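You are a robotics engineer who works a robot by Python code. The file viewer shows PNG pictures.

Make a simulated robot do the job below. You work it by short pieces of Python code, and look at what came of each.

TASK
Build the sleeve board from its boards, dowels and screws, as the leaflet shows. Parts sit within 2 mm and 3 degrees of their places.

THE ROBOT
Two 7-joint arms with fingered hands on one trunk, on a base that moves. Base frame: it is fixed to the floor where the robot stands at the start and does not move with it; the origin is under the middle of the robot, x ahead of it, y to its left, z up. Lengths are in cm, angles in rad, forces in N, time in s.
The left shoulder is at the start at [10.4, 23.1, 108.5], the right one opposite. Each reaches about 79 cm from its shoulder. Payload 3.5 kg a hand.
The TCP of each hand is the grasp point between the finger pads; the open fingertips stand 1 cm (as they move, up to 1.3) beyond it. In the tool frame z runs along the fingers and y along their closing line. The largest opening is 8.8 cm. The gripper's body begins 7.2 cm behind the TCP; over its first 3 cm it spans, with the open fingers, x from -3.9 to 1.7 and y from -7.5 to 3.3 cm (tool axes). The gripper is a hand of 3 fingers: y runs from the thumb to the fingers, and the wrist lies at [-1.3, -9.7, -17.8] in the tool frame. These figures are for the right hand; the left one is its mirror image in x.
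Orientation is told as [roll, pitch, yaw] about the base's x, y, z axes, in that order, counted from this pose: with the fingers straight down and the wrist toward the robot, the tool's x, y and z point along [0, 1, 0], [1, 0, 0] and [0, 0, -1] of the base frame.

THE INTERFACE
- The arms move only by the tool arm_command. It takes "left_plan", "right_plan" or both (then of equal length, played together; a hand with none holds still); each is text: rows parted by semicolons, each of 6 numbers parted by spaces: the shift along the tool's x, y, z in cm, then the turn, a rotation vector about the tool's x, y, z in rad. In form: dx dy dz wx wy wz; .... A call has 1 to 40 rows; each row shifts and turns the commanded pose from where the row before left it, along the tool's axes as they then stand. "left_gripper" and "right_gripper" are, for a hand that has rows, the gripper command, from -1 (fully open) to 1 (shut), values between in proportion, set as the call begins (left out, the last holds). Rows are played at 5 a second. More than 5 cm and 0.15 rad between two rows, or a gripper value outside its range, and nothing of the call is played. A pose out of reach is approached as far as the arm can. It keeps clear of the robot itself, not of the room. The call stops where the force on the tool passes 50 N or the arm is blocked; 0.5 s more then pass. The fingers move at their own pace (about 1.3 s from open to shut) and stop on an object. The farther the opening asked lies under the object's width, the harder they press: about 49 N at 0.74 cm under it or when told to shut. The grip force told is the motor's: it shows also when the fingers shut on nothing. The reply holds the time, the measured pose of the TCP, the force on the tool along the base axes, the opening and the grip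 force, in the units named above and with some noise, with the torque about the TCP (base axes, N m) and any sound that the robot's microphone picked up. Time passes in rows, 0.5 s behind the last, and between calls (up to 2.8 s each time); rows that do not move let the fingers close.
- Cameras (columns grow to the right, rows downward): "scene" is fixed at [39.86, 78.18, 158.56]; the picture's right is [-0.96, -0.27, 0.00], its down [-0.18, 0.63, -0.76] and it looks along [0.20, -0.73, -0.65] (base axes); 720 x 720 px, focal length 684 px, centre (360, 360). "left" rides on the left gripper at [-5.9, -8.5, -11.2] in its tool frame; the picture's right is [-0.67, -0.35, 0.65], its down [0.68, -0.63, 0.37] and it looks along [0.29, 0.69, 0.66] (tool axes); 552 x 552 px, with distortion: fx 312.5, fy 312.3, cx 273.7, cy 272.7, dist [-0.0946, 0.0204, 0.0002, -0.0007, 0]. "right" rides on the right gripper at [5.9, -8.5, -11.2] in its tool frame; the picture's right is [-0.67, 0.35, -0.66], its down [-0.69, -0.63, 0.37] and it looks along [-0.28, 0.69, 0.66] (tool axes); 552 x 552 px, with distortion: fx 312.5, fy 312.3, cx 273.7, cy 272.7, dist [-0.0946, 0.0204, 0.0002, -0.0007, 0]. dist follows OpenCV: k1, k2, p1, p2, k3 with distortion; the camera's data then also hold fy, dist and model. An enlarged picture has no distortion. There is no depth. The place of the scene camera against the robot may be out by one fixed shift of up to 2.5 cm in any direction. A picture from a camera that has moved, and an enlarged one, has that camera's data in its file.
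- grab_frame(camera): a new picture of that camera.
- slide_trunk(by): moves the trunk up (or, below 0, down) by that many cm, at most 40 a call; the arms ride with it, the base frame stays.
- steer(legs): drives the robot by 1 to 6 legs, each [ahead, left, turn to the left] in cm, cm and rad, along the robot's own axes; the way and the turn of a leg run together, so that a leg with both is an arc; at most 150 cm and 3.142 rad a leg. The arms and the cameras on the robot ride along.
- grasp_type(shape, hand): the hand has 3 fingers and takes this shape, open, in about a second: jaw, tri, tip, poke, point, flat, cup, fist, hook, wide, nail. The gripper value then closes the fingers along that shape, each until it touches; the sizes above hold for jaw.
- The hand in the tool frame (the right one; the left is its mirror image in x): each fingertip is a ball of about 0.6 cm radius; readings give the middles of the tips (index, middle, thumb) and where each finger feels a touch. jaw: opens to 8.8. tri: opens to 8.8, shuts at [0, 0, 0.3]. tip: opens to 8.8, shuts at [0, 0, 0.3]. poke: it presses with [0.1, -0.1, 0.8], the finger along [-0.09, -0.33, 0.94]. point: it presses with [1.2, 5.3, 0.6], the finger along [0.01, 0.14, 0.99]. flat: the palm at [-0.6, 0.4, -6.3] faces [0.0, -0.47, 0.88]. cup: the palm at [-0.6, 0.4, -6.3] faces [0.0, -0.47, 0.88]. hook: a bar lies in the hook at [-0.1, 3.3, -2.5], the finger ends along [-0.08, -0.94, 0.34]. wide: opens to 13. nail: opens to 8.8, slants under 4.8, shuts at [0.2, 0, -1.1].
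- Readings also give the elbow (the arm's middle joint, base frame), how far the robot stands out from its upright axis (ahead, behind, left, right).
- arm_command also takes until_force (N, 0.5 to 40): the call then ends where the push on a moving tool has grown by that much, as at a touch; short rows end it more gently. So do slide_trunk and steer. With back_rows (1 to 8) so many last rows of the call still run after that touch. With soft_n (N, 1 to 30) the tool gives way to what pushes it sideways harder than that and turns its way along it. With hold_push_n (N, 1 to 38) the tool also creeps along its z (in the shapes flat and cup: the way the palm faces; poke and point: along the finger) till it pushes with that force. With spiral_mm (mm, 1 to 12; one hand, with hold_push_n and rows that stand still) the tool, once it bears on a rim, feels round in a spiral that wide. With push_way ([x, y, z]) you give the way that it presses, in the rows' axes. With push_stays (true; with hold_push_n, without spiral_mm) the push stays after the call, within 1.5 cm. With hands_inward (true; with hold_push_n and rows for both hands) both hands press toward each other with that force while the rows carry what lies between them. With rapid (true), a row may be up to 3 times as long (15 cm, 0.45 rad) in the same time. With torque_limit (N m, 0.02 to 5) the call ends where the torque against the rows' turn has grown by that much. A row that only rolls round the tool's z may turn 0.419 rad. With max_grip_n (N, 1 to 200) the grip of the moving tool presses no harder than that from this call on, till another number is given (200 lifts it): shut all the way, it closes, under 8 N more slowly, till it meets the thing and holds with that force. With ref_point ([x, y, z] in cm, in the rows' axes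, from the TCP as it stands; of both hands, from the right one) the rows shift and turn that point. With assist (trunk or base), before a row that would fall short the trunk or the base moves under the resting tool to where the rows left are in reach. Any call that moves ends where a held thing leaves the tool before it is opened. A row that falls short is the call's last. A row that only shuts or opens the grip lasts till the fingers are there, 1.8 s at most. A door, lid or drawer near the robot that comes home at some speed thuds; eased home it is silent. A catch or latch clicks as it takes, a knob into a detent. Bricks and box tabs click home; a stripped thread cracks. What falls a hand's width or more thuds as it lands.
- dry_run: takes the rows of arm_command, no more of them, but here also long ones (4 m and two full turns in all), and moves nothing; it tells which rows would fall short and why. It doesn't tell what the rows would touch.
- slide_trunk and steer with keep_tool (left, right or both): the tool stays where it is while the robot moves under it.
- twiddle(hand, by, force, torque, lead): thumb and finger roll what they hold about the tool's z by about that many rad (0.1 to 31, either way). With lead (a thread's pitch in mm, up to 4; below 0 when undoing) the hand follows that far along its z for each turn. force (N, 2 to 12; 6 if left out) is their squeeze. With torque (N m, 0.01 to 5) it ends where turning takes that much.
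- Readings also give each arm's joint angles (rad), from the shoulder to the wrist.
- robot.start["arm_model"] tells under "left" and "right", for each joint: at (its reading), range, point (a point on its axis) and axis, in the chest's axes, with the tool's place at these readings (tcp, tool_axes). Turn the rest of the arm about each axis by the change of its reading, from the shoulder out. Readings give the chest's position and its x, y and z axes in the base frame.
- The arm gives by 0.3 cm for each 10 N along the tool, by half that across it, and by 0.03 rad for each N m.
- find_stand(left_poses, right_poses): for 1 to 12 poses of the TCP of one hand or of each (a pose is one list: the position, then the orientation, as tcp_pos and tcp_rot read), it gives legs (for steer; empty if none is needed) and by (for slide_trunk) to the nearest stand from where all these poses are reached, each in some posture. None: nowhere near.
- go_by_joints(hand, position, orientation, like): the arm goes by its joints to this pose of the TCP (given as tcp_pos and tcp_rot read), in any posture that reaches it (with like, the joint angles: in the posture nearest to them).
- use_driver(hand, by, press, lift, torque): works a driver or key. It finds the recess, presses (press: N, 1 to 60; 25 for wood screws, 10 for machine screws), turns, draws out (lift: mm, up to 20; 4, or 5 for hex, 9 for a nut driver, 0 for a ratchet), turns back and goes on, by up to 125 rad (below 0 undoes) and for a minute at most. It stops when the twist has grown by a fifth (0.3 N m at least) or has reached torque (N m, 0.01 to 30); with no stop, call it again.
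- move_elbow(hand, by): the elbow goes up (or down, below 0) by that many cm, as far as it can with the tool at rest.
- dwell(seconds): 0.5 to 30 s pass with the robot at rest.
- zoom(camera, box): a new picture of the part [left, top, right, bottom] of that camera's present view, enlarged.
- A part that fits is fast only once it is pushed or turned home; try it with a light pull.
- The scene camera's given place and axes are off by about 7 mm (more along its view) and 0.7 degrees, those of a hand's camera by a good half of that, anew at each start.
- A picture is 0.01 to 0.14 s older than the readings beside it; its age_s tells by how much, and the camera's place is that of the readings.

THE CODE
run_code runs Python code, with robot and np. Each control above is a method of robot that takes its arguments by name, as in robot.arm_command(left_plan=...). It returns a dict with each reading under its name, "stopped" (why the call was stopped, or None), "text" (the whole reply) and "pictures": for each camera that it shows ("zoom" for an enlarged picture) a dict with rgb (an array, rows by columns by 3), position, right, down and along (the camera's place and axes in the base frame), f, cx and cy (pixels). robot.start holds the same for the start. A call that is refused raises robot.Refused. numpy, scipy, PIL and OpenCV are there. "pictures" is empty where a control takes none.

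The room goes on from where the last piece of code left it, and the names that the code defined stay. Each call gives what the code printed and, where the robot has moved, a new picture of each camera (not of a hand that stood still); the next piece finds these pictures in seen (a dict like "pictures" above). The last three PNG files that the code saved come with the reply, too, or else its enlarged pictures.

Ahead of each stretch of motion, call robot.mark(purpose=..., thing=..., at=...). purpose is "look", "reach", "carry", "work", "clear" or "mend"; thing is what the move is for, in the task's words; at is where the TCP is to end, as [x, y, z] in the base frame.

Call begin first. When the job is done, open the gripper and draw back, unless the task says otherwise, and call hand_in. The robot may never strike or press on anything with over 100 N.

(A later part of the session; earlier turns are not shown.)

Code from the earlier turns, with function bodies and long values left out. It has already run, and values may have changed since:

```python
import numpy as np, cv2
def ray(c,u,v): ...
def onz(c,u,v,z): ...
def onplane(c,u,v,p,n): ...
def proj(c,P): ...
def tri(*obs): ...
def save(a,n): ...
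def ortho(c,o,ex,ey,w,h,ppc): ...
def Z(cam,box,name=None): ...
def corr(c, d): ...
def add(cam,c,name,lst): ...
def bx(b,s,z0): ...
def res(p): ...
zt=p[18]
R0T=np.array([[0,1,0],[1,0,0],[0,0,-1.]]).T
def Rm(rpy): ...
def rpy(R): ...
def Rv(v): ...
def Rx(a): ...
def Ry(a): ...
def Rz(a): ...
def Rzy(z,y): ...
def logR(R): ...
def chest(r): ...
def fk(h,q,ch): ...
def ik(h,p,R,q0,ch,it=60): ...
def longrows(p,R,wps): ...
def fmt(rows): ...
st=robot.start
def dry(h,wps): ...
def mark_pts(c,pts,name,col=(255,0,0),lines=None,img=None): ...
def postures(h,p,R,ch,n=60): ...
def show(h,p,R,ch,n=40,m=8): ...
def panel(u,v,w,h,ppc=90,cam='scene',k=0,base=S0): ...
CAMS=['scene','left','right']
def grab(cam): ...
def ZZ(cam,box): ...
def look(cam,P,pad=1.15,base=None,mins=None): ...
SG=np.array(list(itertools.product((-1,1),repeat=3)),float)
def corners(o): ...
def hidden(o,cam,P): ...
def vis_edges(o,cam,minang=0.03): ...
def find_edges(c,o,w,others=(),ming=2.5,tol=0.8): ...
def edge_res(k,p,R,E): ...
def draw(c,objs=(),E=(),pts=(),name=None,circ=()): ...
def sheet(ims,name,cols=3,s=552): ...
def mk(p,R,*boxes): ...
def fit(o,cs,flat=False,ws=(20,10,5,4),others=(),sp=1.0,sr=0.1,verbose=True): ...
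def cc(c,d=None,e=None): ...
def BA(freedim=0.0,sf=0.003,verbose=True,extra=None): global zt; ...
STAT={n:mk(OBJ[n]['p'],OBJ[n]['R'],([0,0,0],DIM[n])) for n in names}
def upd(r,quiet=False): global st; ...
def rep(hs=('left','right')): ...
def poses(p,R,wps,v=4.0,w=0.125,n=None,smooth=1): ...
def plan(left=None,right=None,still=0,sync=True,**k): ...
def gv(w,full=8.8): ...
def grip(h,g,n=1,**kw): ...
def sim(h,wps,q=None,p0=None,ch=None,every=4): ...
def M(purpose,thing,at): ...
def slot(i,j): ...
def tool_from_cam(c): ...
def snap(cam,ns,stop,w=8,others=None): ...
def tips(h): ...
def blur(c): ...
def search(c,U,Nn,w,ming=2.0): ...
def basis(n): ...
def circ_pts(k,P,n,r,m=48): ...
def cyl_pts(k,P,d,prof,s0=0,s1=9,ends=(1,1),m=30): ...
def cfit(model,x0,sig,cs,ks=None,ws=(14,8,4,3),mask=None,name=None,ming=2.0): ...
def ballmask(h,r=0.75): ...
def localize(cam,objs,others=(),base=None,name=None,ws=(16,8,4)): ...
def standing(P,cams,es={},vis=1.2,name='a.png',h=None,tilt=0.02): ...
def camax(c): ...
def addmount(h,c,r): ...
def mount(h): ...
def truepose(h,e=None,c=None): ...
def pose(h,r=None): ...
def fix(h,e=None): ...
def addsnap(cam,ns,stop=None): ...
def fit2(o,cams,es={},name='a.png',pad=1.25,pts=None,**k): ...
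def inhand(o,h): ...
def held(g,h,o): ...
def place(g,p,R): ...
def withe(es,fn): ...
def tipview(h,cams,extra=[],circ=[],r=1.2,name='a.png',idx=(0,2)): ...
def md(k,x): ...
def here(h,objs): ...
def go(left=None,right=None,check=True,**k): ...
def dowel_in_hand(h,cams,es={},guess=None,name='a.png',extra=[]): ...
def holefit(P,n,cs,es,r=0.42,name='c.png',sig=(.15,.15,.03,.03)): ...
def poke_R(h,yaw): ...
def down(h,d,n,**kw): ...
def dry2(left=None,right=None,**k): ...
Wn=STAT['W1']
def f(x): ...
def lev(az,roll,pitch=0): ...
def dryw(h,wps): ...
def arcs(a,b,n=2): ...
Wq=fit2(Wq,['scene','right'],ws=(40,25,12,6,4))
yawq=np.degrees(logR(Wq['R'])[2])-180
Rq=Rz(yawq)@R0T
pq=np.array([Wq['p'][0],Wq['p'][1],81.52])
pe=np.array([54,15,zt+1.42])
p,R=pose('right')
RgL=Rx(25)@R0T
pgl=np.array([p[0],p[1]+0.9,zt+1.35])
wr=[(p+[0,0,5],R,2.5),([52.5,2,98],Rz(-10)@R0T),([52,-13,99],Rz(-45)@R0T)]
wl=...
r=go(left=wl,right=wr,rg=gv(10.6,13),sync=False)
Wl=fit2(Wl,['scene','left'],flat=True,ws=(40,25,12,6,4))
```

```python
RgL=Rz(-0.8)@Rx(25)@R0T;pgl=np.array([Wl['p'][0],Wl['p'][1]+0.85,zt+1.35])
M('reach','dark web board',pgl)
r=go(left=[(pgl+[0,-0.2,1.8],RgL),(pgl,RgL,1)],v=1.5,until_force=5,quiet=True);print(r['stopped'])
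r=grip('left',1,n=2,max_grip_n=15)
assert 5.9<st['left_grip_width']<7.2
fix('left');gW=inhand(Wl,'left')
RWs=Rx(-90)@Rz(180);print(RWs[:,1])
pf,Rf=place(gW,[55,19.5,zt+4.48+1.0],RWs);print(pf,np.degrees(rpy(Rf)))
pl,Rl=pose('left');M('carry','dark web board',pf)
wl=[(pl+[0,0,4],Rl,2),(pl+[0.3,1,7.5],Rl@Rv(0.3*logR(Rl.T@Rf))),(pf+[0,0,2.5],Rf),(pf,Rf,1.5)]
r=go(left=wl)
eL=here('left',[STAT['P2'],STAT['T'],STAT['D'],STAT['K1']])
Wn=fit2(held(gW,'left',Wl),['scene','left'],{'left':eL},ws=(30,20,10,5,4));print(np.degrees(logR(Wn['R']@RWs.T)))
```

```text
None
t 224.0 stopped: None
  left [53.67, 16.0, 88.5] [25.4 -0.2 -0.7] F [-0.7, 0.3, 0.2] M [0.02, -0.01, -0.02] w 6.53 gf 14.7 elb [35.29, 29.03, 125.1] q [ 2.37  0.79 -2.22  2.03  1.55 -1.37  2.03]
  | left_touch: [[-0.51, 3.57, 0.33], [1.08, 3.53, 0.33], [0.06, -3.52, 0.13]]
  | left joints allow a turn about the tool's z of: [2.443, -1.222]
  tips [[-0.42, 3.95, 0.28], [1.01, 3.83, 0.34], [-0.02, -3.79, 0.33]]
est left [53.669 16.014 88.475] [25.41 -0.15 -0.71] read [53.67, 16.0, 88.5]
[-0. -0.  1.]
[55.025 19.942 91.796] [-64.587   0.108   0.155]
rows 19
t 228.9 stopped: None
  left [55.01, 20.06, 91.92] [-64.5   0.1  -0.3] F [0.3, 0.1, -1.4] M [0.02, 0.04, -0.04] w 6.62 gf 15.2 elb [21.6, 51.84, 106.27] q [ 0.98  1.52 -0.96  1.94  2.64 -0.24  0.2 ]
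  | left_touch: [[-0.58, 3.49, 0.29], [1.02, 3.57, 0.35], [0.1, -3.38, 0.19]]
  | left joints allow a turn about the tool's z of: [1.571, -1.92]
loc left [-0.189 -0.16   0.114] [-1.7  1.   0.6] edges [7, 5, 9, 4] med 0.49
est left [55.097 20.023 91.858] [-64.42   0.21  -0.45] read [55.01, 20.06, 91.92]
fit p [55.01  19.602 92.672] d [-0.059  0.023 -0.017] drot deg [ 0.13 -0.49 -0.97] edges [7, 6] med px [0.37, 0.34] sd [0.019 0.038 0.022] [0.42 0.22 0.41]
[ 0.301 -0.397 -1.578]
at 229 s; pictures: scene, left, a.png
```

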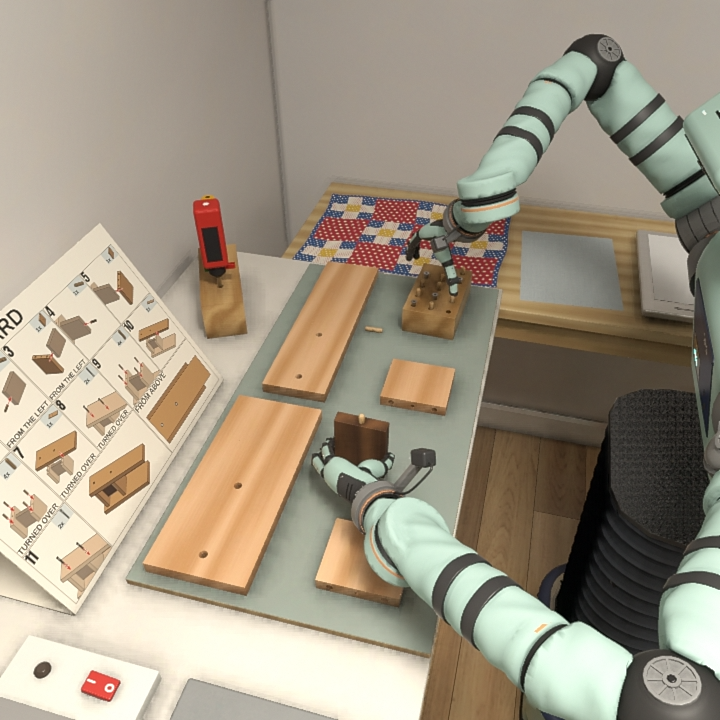

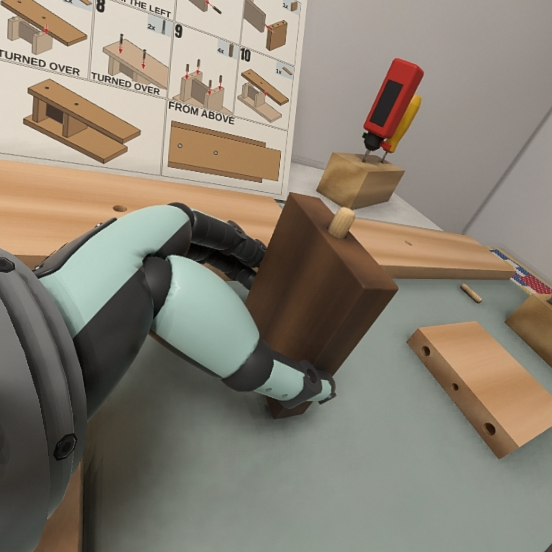

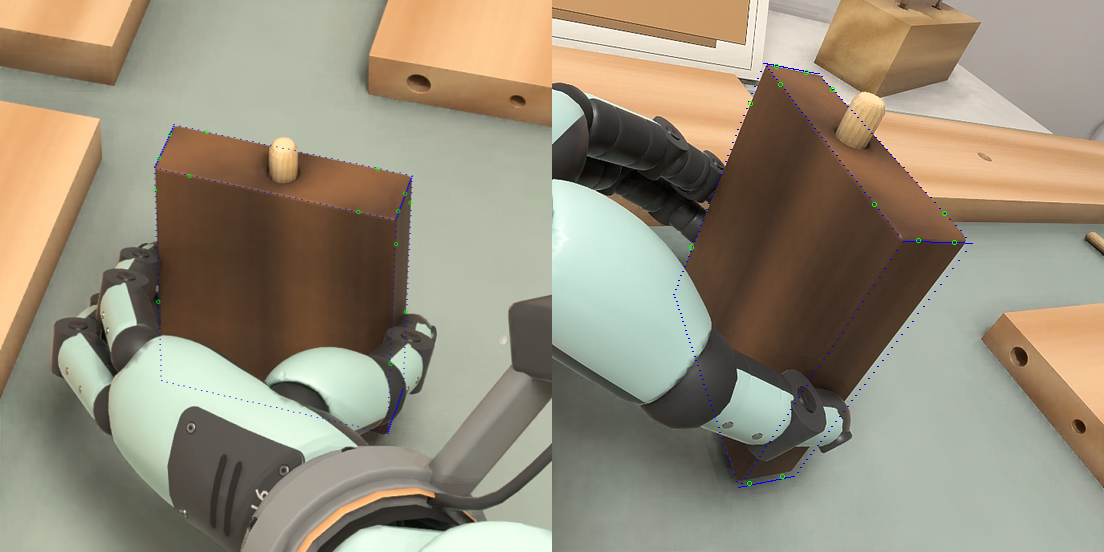

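```python
gW=inhand(Wn,'left')
P2n=fit2(STAT['P2'],['scene'],flat=True,ws=(20,10,5,4));print(np.degrees(logR(P2n['R'])))
pf,Rf=place(gW,[55,19.5,zt+4.48-0.12],RWs)
yp=np.degrees(logR(P2n['R'])[2]);RP2=Rz(yp-90)@R0T;pp=P2n['p']+RP2@[0.1,0,0];pp[2]=zt+1.2
M('reach','first post',pp+[0,0,3])
wr=[(pp+[0,-2,7],RP2),(pp+[0,0,3],RP2,2)]
r=go(left=[(pf+[0,0,0.5],Rf,0.3),(pf,Rf,0.1)],right=wr);print(st['right_fingertips'])
eR=here('right',[P2n,STAT['T'],STAT['K1']])
```

```text
fit p [50.817  1.411 88.038] d [-0.143  0.01   0.   ] drot deg [ 0.    0.   -0.01] edges [9] med px [0.35] sd [0.011 0.019 0.   ] [0.   0.   0.16]
[0.    0.    0.447]
rows 11
t 231.9 stopped: None
  left [54.78, 19.91, 90.89] [-64.9   0.    1.3] F [-1.0, 0.5, 2.3] M [0.0, -0.1, -0.02] w 6.67 gf 15.0 elb [21.52, 52.04, 104.86] q [ 0.91  1.5  -0.9   1.95  2.5  -0.2   0.3 ]
  right [50.77, 1.35, 91.23] [  0.2   0.1 -89.7] F [0.0, -0.2, 0.5] M [-0.03, 0.03, 0.03] w 10.64 gf 0.0 elb [37.14, -13.49, 119.27] q [ 2.29  0.25 -1.91  1.23 -1.89  2.18 -1.12]
  | left_touch: [[-0.6, 3.54, 0.3], [0.92, 3.48, 0.37], [-0.08, -3.51, 0.22]]
  | left joints allow a turn about the tool's z of: [1.745, -0.175]
  | right joints allow a turn about the tool's z of: [3.491, -2.618]
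[[0.55, 5.83, -0.28], [-1.05, 5.94, -0.21], [0.0, -5.9, -0.45]]
loc right [-0.084 -0.207 -0.035] [-0.5  0.5 -1.7] edges [7, 3, 6] med 0.2
est right [50.967  1.281 91.253] [  0.3    0.09 -89.71] read [50.77, 1.35, 91.23]
at 232 s; pictures: scene, right, left, a.png
```

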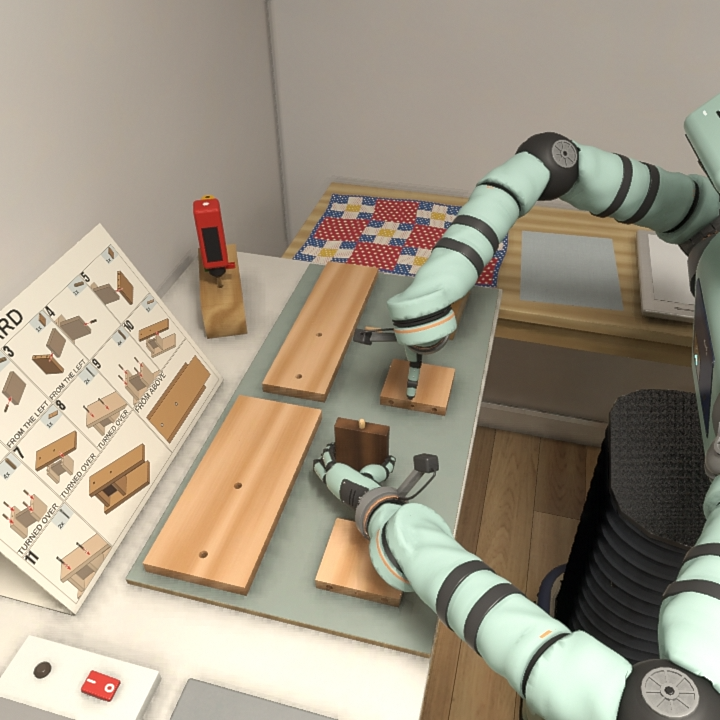

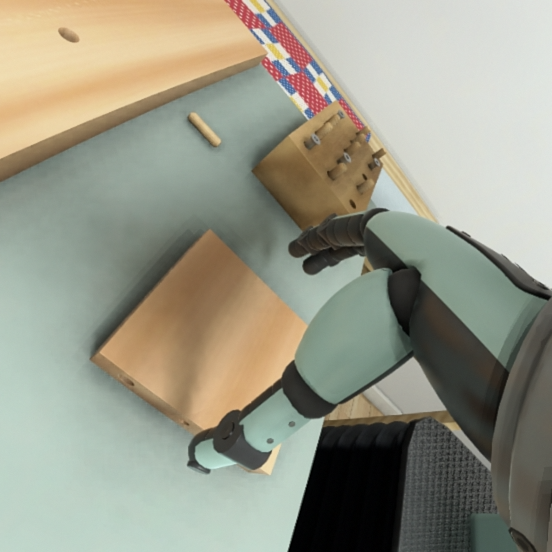

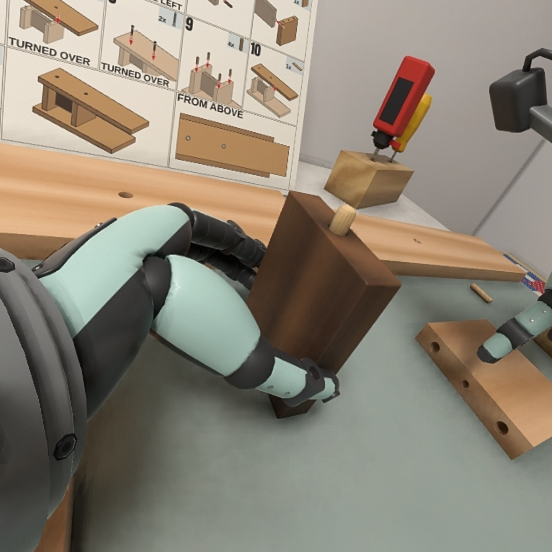

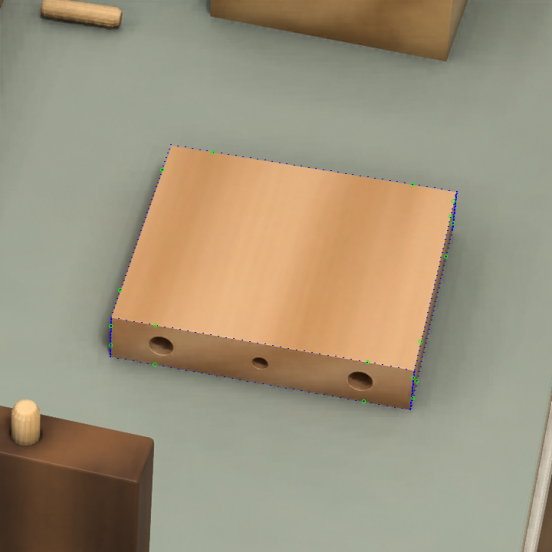

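```python
STAT['P2b']=dict(P2n);LIVE={'P1','P2b','B','T','D','K1'}
addsnap('scene',['P2b']);addsnap('right',['P2b','K1','T']);addsnap('left',['P2b','D','T'])
O=BA(0.03,0.0005,extra=lambda x:[(x[21]-87.12)/0.08]);K=STAT['K1'];P2n=STAT['P2b']
eL=here('left',[STAT['P2b'],STAT['T'],STAT['D']]);eR=here('right',[P2n,STAT['T'],STAT['K1']])
Wn=fit2(held(gW,'left',Wl),['scene','left'],{'left':eL},ws=(20,10,5,4),name='b.png');print(np.degrees(logR(Wn['R']@RWs.T)))
x=standing(Wn['p']+Wn['R'][:,1]*5.53,['scene','left'],{'left':eL},vis=0.9,name='c.png',tilt=0.01);print(x[2]-Wn['p'][2]-4.48)
pp=P2n['p']+RP2@[0.15,0,0];pp[2]=zt+1.22
M('reach','first post',pp)
r=go(right=[(pp+[0,0,1.5],RP2),(pp,RP2)],v=1.0,until_force=5,quiet=True);print(r['stopped'])
r=grip('right',1,n=2,max_grip_n=12)
fix('right');gP=inhand(P2n,'right')
p,R=pose('right');M('carry','first post',p+[0,0,4])
r=go(right=[(p+[0,0,4],R,1.5)]);print(st['left_contact_force'],st['right_fingertips'])
```

```text
scene [ 0.92  -0.2   -1.479] [ 5.6  2.9 10.7 -0.1] sd [0.085 0.054 0.092] [0.4 0.8 0.7 0.5]
left [-0.113  0.378 -0.763] [-8.3 -0.7  0.2  0.1] sd [0.044 0.043 0.06 ] [0.9 1.  1.  0.4]
right [ 0.005 -0.023 -0.008] [-5.1 -1.2 -3.1  0.5] sd [0.046 0.043 0.055] [1.  0.9 1.  0.4]
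zt 87.175 0.044 med px 0.11549753203651637 cost 552.2128775183492
B [69.715 26.121 88.072] [0.   0.   0.44] [13.013 29.991  1.793]
D [ 89.992 -13.429  89.465] [ 0.    0.   26.79] [ 6.998 19.     6.996]
K [ 51.075 -20.031  89.468] [0.   0.   0.47] [ 9.006 15.015  4.586]
K1 [ 51.605 -19.965  89.471] [ 0.    0.   -2.88] [ 8.995 15.002  4.592]
P1 [50.646 33.475 88.063] [0.   0.   0.44] [9.984 8.983 1.775]
P2 [50.895  1.478 88.065] [0.   0.   0.46] [9.978 8.987 1.78 ]
P2b [50.755  1.483 88.065] [0.  0.  0.4] [9.989 8.996 1.778]
T [ 69.184 -10.18   88.078] [0.   0.   0.64] [10.013 36.021  1.805]
W [50.775 17.483 88.059] [0.   0.   0.42] [6.924 8.939 1.768]
W1 [55.159 14.359 91.651] [ 69.06 -69.54 -69.39] [6.916 8.937 1.776]
stop errs [0.058 0.087 0.112 0.002 0.002 0.002]
loc left [-0.015 -0.062 -0.002] [-0.2 -0.5 -0.5] edges [5, 4, 9] med 0.1
est left [54.876 19.994 90.846] [-64.87   0.12   1.31] read [54.78, 19.91, 90.89]
loc right [-0.002 -0.073 -0.012] [-0.7  0.7 -1.3] edges [7, 3, 6] med 0.17
est right [50.811  1.322 91.241] [  0.31   0.08 -89.74] read [50.77, 1.35, 91.23]
fit p [54.918 19.465 91.675] d [ 0.118 -0.112  0.012] drot deg [-0.5   0.21  1.18] edges [8, 8] med px [0.49, 0.32] sd [0.015 0.027 0.022] [0.31 0.16 0.25]
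[-0.637 -0.279  1.369]
dowel top [54.911 19.501 97.256 -0.013  0.034] [(74, 74), (53, 74)]
1.101143919473916
None
t 235.5 stopped: None
  right [50.88, 1.63, 88.39] [ -0.2  -0.1 -89.7] F [0.5, 0.3, 2.7] M [0.07, 0.04, -0.04] w 8.36 gf 11.8 elb [37.43, -13.0, 117.24] q [ 2.23  0.22 -1.92  1.2  -1.9   2.15 -1.09]
  | left_touch: [[-0.59, 3.42, 0.28], [0.88, 3.49, 0.41], [-0.11, -3.47, 0.13]]
  | right_touch: [[0.55, 4.49, -0.37], [-1.02, 4.44, 0.28], [0.0, -4.52, -0.4]]
  | right joints allow a turn about the tool's z of: [3.491, -2.618]
  tips [[0.46, 4.92, 0.17], [-0.99, 4.92, 0.31], [0.01, -5.02, 0.11]]
est right [50.872  1.578 88.424] [ -0.22  -0.11 -89.7 ] read [50.88, 1.63, 88.39]
rows 5
t 237.2 stopped: stopped in row 5 (right hand): the held thing left the tool; the commanded pose is now the measured one
  right [51.02, 1.63, 91.42] [ -0.2  -0.2 -89.7] F [0.1, -0.4, 0.0] M [0.02, 0.0, 0.0] w 6.41 gf 0.1 elb [36.59, -12.7, 119.35] q [ 2.29  0.23 -1.93  1.19 -1.87  2.19 -1.15]
  | left_touch: [[-0.58, 3.49, 0.31], [0.91, 3.53, 0.38], [0.08, -3.48, 0.2]]
  | right joints allow a turn about the tool's z of: [3.491, -2.618]
  | stopped in row 5 (right hand): the held thing left the tool; the commanded pose is now the measured one
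[0.0, -0.4, 0.9] [[0.56, 3.87, 0.43], [-0.92, 3.59, 0.29], [0.03, -3.83, 0.36]]
at 237 s; pictures: scene, right, b.png, c.png
```

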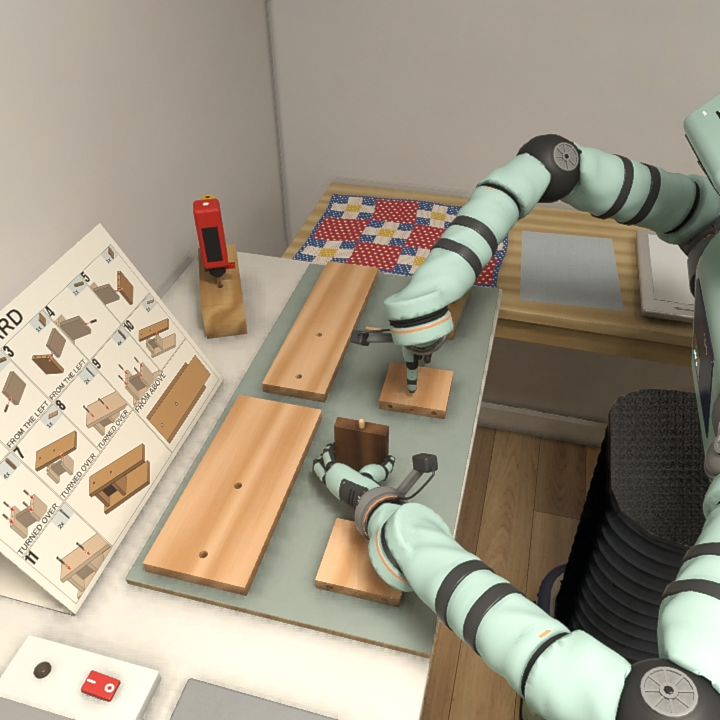

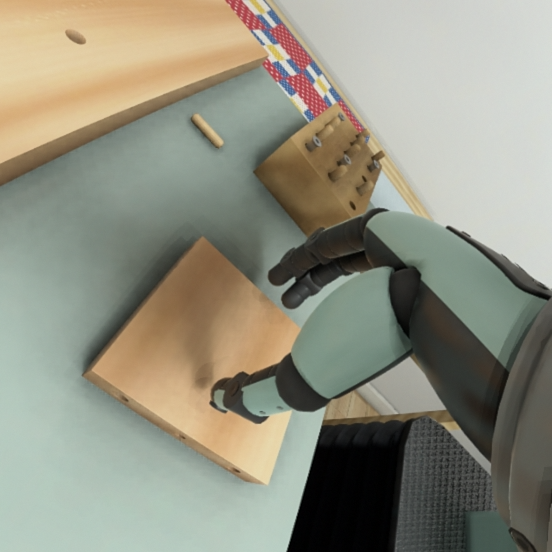

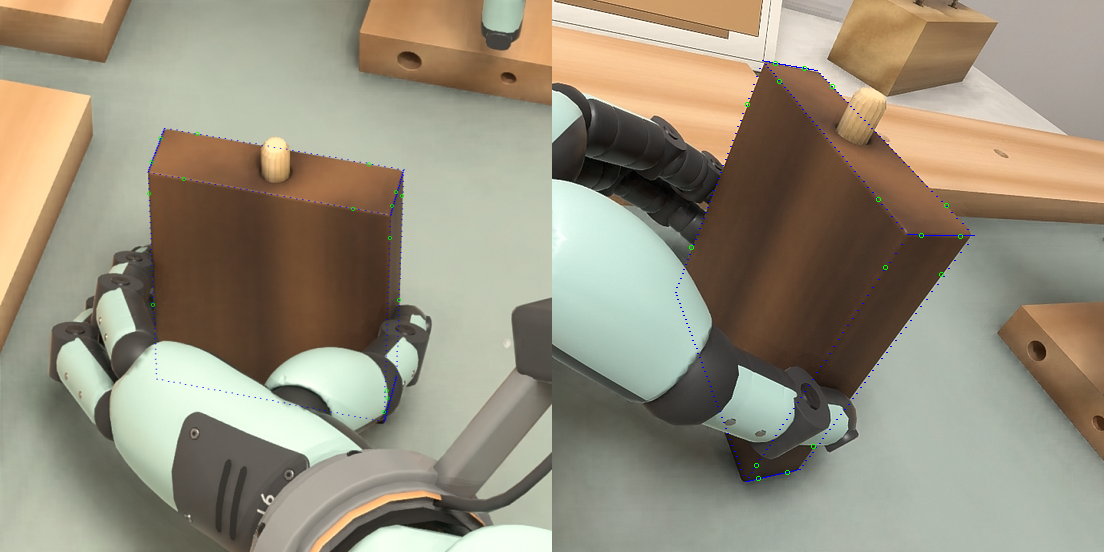

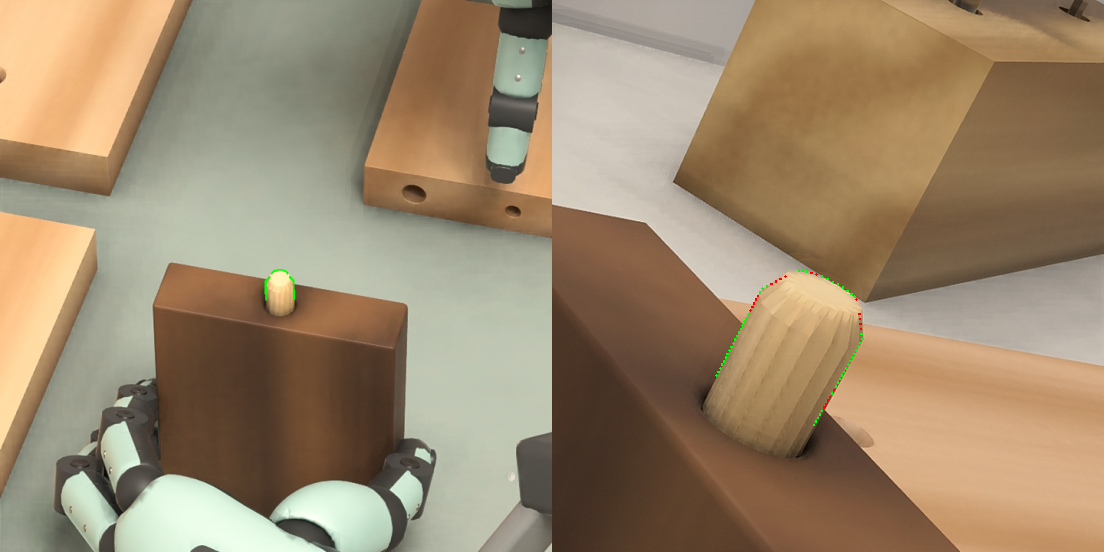

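```python
P2n=dict(P2n);P2n['p']=P2n['p']+[0,0.7,0]
P2n=fit2(P2n,['scene'],flat=True,ws=(40,25,12,6,4));yp=np.degrees(logR(P2n['R'])[2]);print(yp)
RP2=Rz(yp-90)@R0T;pp=P2n['p']+RP2@[0.15,0,0];pp[2]=zt+1.4
M('mend','first post',pp);fix('right');p,R=pose('right')
r=go(right=[(np.r_[pp[:2],p[2]-0.3],RP2,0.3),(pp,RP2)],v=1.0,until_force=5,rg=gv(10.4,13),quiet=True);print(r['stopped'])
r=grip('right',1,n=2,max_grip_n=5)
p=pose('right')[0]
sheet([look('left',[p+[0,4.8,0.5]+s*1.8 for s in SG],mins=50)['rgb'],look('left',[p+[0,-4.8,0.5]+s*1.8 for s in SG],mins=50)['rgb'],look('right',[p+s*[3,6,2] for s in SG])['rgb']],'a.png')
```

```text
fit p [50.82   2.333 88.065] d [0.066 0.15  0.   ] drot deg [0.   0.   1.71] edges [9] med px [0.43] sd [0.013 0.019 0.   ] [0.   0.   0.17]
2.1150292491019385
est right [51.054  1.594 91.357] [ -0.27  -0.21 -89.68] read [51.02, 1.63, 91.42]
None
t 243.0 stopped: None
  right [50.97, 2.44, 88.63] [ -0.2   0.  -87.9] F [0.4, 0.9, 1.5] M [0.05, 0.04, -0.01] w 8.74 gf 4.4 elb [37.3, -12.23, 117.42] q [ 2.24  0.19 -1.92  1.18 -1.89  2.14 -1.1 ]
  | left_touch: [[-0.58, 3.53, 0.31], [0.86, 3.6, 0.44], [0.02, -3.52, 0.19]]
  | right_touch: [[0.46, 4.48, -0.29], [-0.9, 4.53, 0.26], [0.03, -4.51, -0.27]]
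  | right joints allow a turn about the tool's z of: [3.491, -2.618]
  tips [[0.46, 5.11, 0.22], [-0.91, 4.92, 0.23], [0.0, -5.13, 0.07]]
at 243 s; pictures: scene, right, left, a.png
```

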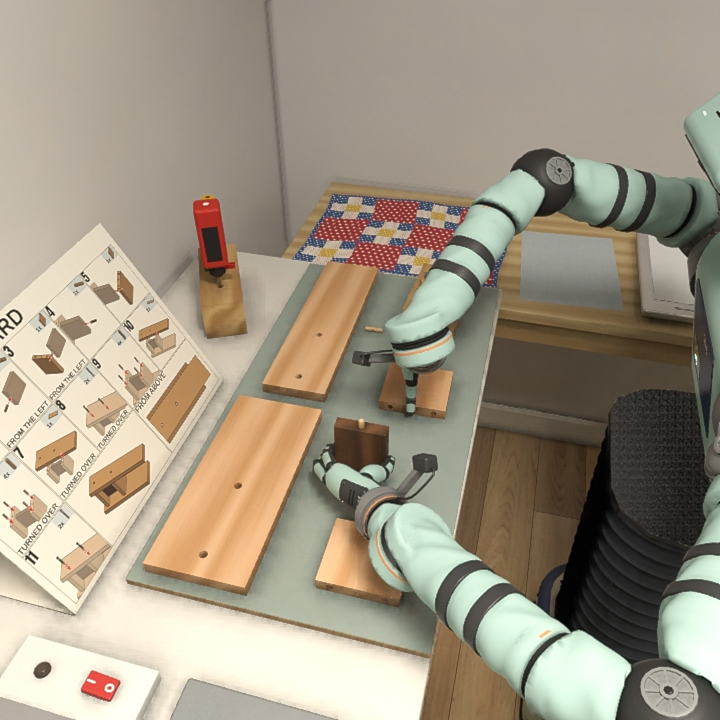

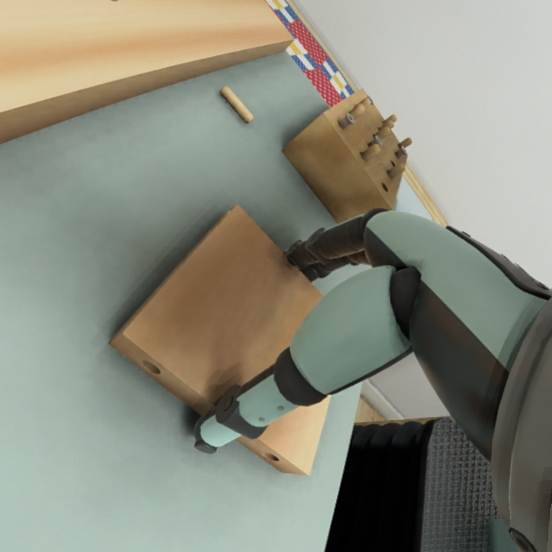

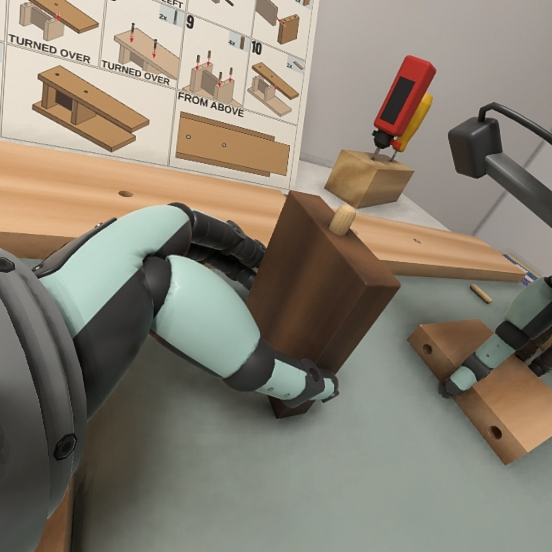

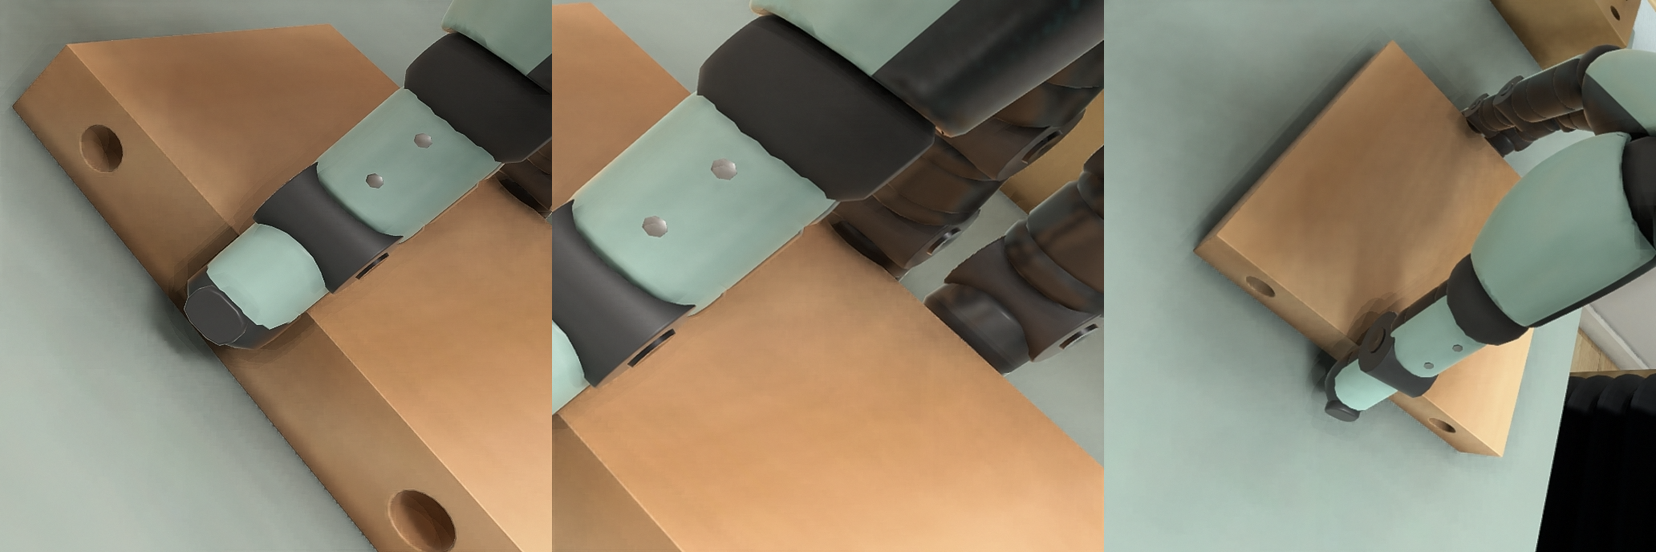

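```python
fix('right');gP=inhand(P2n,'right');p,R=pose('right');M('carry','first post',p+[0,0,1])
r=go(right=[(p+[0,0,1.0],R,0.25)],still=2);print(st['right_fingertips'])
for i in range(2):
    o=fit2(held(gP,'right',P2n),['scene','left'],{'left':eL},ws=(30,15,6,4));print(np.degrees(logR(o['R'])))
```

```text
est right [50.939  2.375 88.636] [ -0.13  -0.   -87.99] read [50.97, 2.44, 88.63]
rows 8
t 244.7 stopped: None
  right [50.92, 2.27, 89.77] [ -0.2   0.  -87.9] F [-0.3, -1.8, 5.4] M [0.0, 0.03, -0.01] w 8.12 gf 5.0 elb [37.32, -12.36, 118.14] q [ 2.26  0.2  -1.92  1.18 -1.88  2.15 -1.13]
  | left_touch: [[-0.68, 3.51, 0.29], [0.88, 3.54, 0.44], [-0.05, -3.5, 0.21]]
  | right_touch: [[0.52, 4.29, 0.7], [-0.82, 4.34, 0.73], [0.0, -4.42, 0.59]]
  | right joints allow a turn about the tool's z of: [3.491, -2.618]
[[0.53, 4.56, 0.34], [-0.89, 4.56, 0.27], [-0.04, -4.59, 0.26]]
fit p [50.829  2.518 89.079] d [ 0.029  0.29  -0.12 ] drot deg [12.23 -0.1   0.45] edges [7, 3] med px [0.72, 1.55] sd [0.02  0.078 0.057] [0.25 0.3  0.27]
[12.231 -0.279  2.596]
fit p [50.829  2.519 89.08 ] d [ 0.028  0.291 -0.119] drot deg [12.23 -0.1   0.45] edges [7, 3] med px [0.73, 1.57] sd [0.02  0.078 0.057] [0.25 0.3  0.27]
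[12.232 -0.284  2.599]
at 245 s; pictures: scene, right, a.png
```

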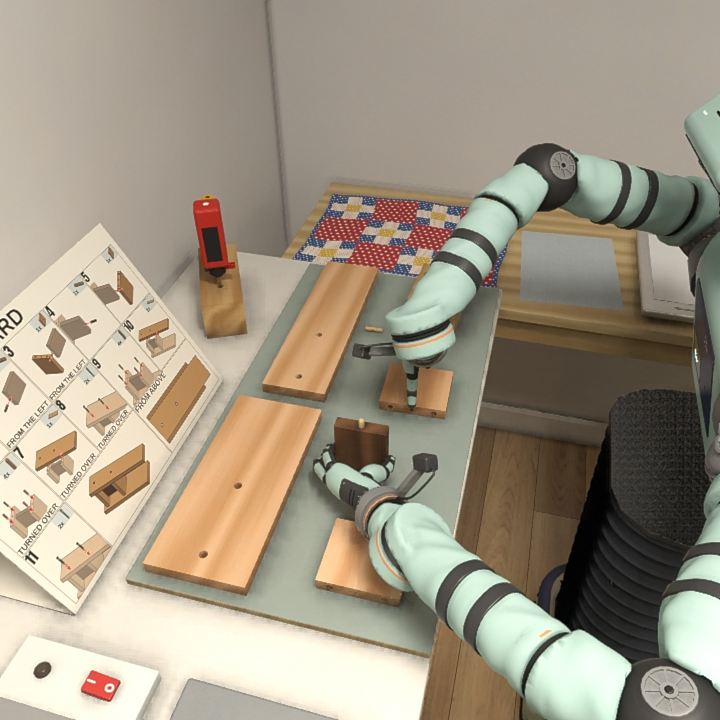

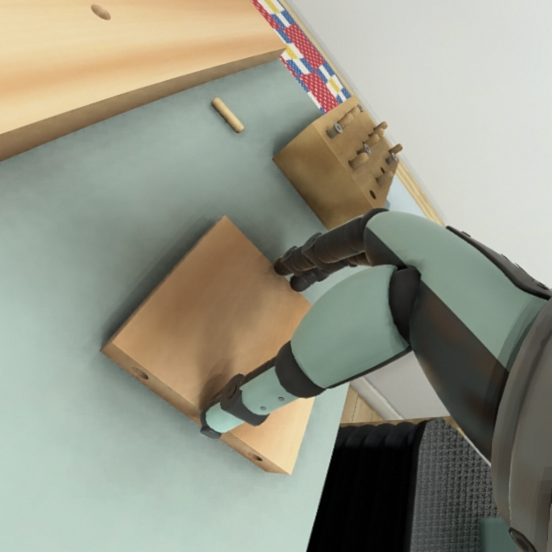

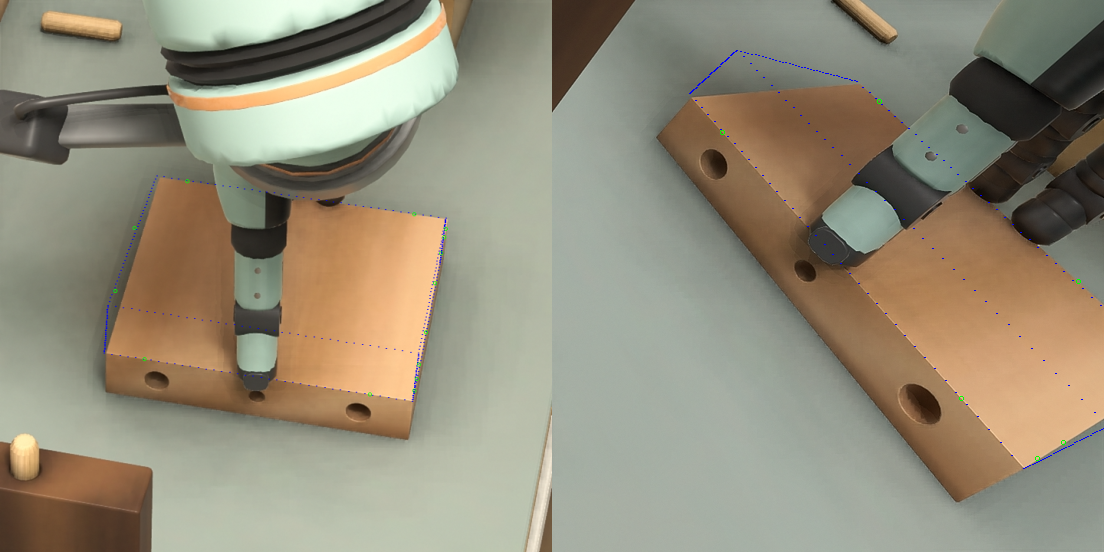

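```python
eL=here('left',[STAT['T'],STAT['D'],STAT['B']])
Wn=fit2(Wn,['scene','left'],{'left':eL},ws=(10,5,4),name='b.png');print(np.degrees(logR(Wn['R']@RWs.T)))
hole=Wn['p']+Wn['R']@[0,4.49,0]
cs=[look(c,[hole+[0,0,.5]+s*0.7 for s in SG],mins=40) for c in ('scene','left')];es={'left':eL}
up=Wn['R'][:,1]
ims=[withe(es,lambda:draw(c,circ=[(hole+up*1.0,up,.25),(hole+up*0.8,up,.39),(hole,up,.41)],objs=[Wn])) for c in cs];sheet(ims,'a.png',2,800)
t=holefit(hole+up*1.05,up,cs,es,r=0.25,sig=(.1,.1,.1,.03));print('top above face',(t-hole)@up, t-hole)
```

```text
loc left [0.016 0.011 0.037] [ 0.2 -1.1  1.2] edges [4, 9, 1] med 0.1
est left [54.866 19.98  90.851] [-65.03   0.46   1.32] read [54.8, 19.9, 90.91]
fit p [54.952 19.441 91.668] d [ 0.034 -0.024 -0.007] drot deg [ 0.13  0.47 -0.2 ] edges [8, 8] med px [0.4, 0.4] sd [0.017 0.03  0.02 ] [0.33 0.19 0.24]
[-0.502  0.194  1.171]
hole [54.989 19.464 97.204  0.301] [(27, 48), (14, 48)]
top above face 1.0466975954423208 [ 0.021 -0.017  1.047]
at 245 s; pictures: b.png, a.png, c.png
```

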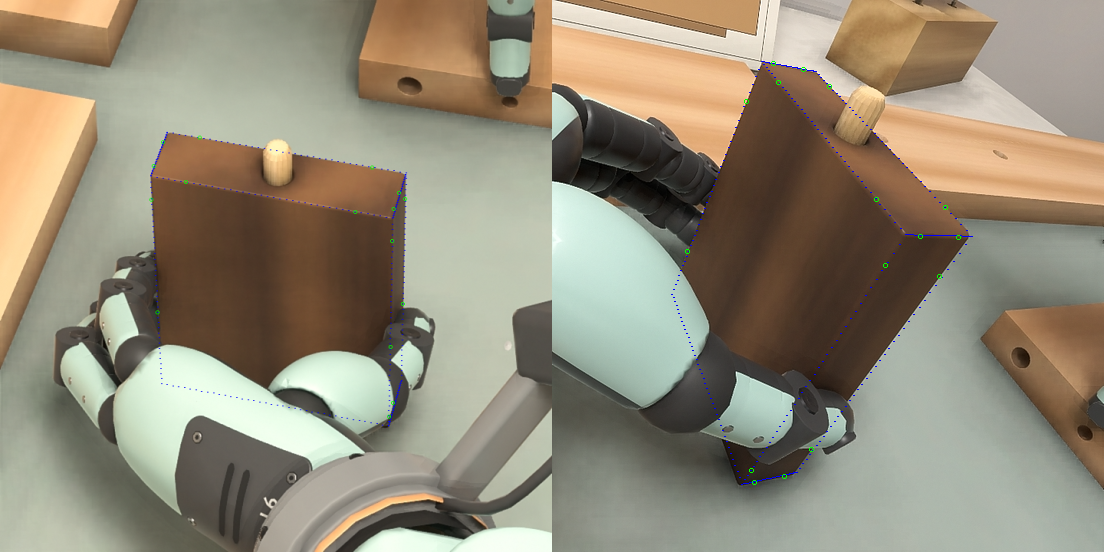

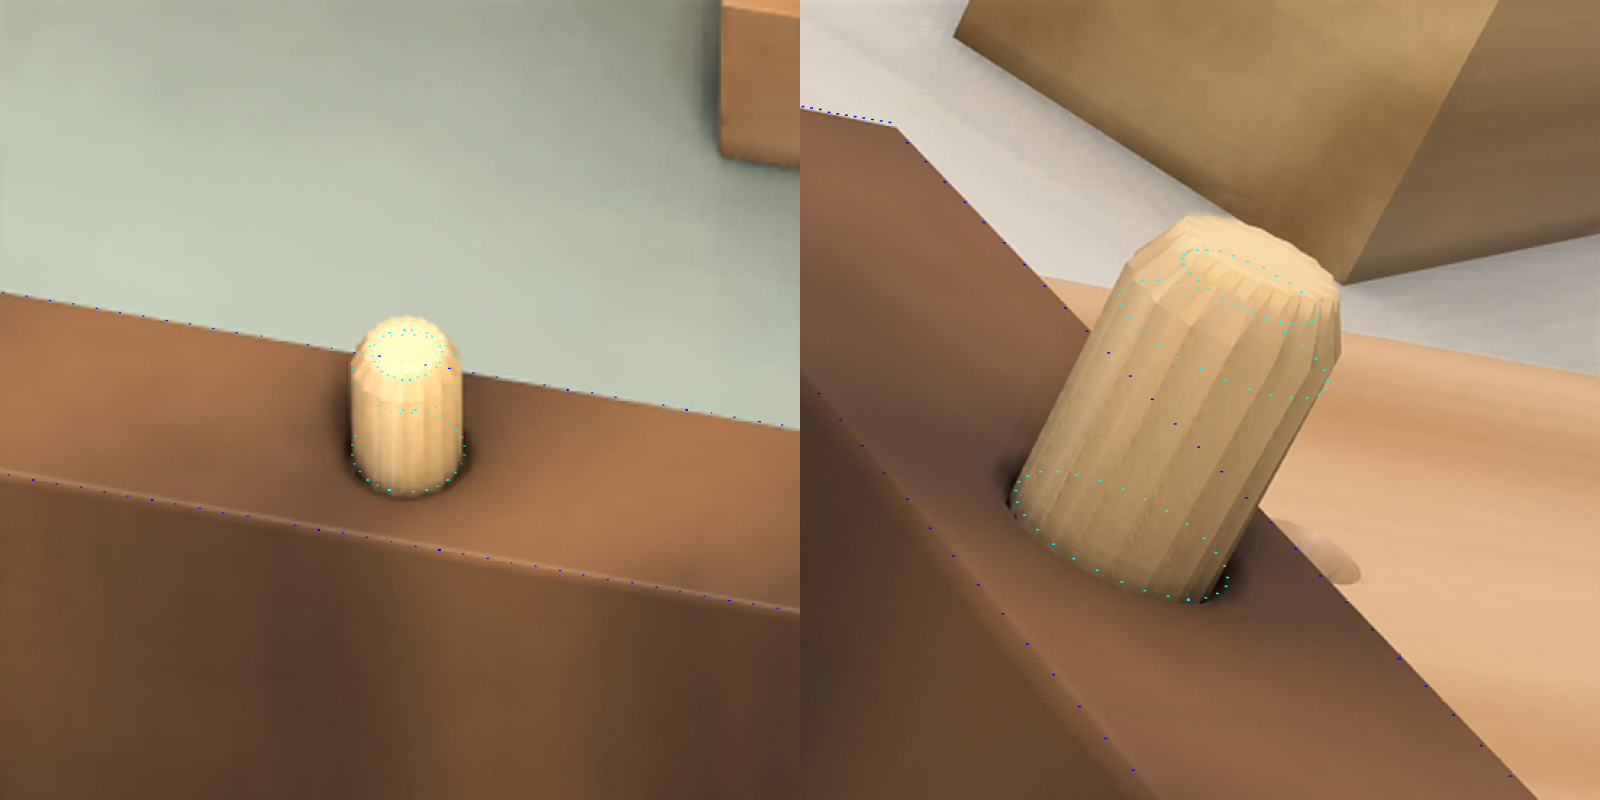

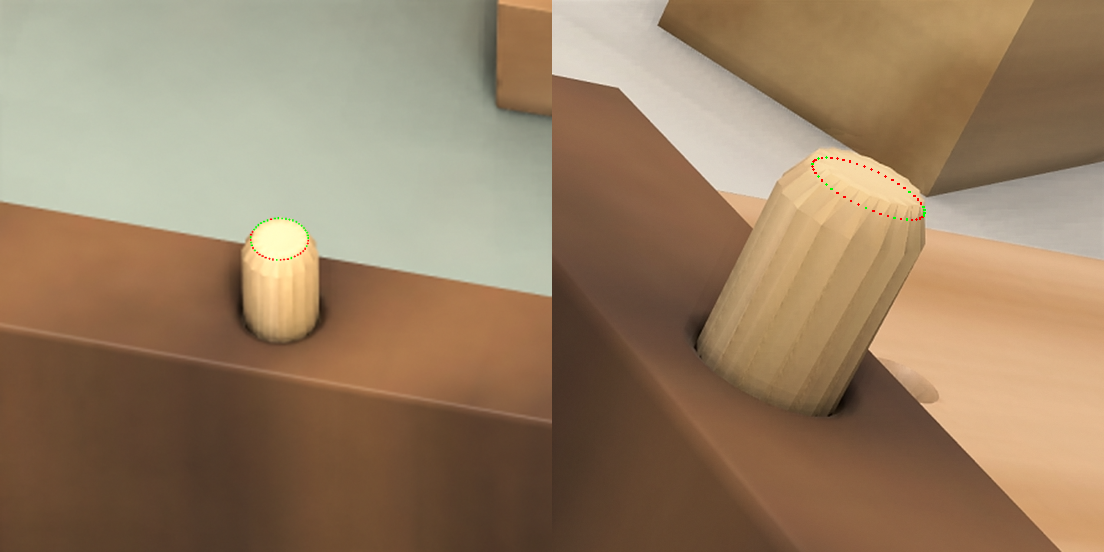

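```python
eR=here('right',[STAT['T'],STAT['K1']])
ims=[]
for cam,yy in (('scene',2),('scene',30),('left',12),('right',-8)):
    P=[[41.3,yy+d,zt] for d in (-4,4)];c=look(cam,[np.array(q)+s*2.5 for q in P for s in SG])
    ims.append(withe({'left':eL,'right':eR},lambda:draw(c,pts=[[x,y,zt] for x in (41,42) for y in np.arange(yy-6,yy+7,2)])))
sheet(ims,'a.png',2,700)
```

```text
loc right [ 0.03   0.081 -0.004] [-2.6  1.5 -0. ] edges [4, 6] med 0.32
est right [50.871  2.32  89.747] [ -0.12   0.08 -88.16] read [50.92, 2.27, 89.77]
at 245 s; pictures: a.png
```

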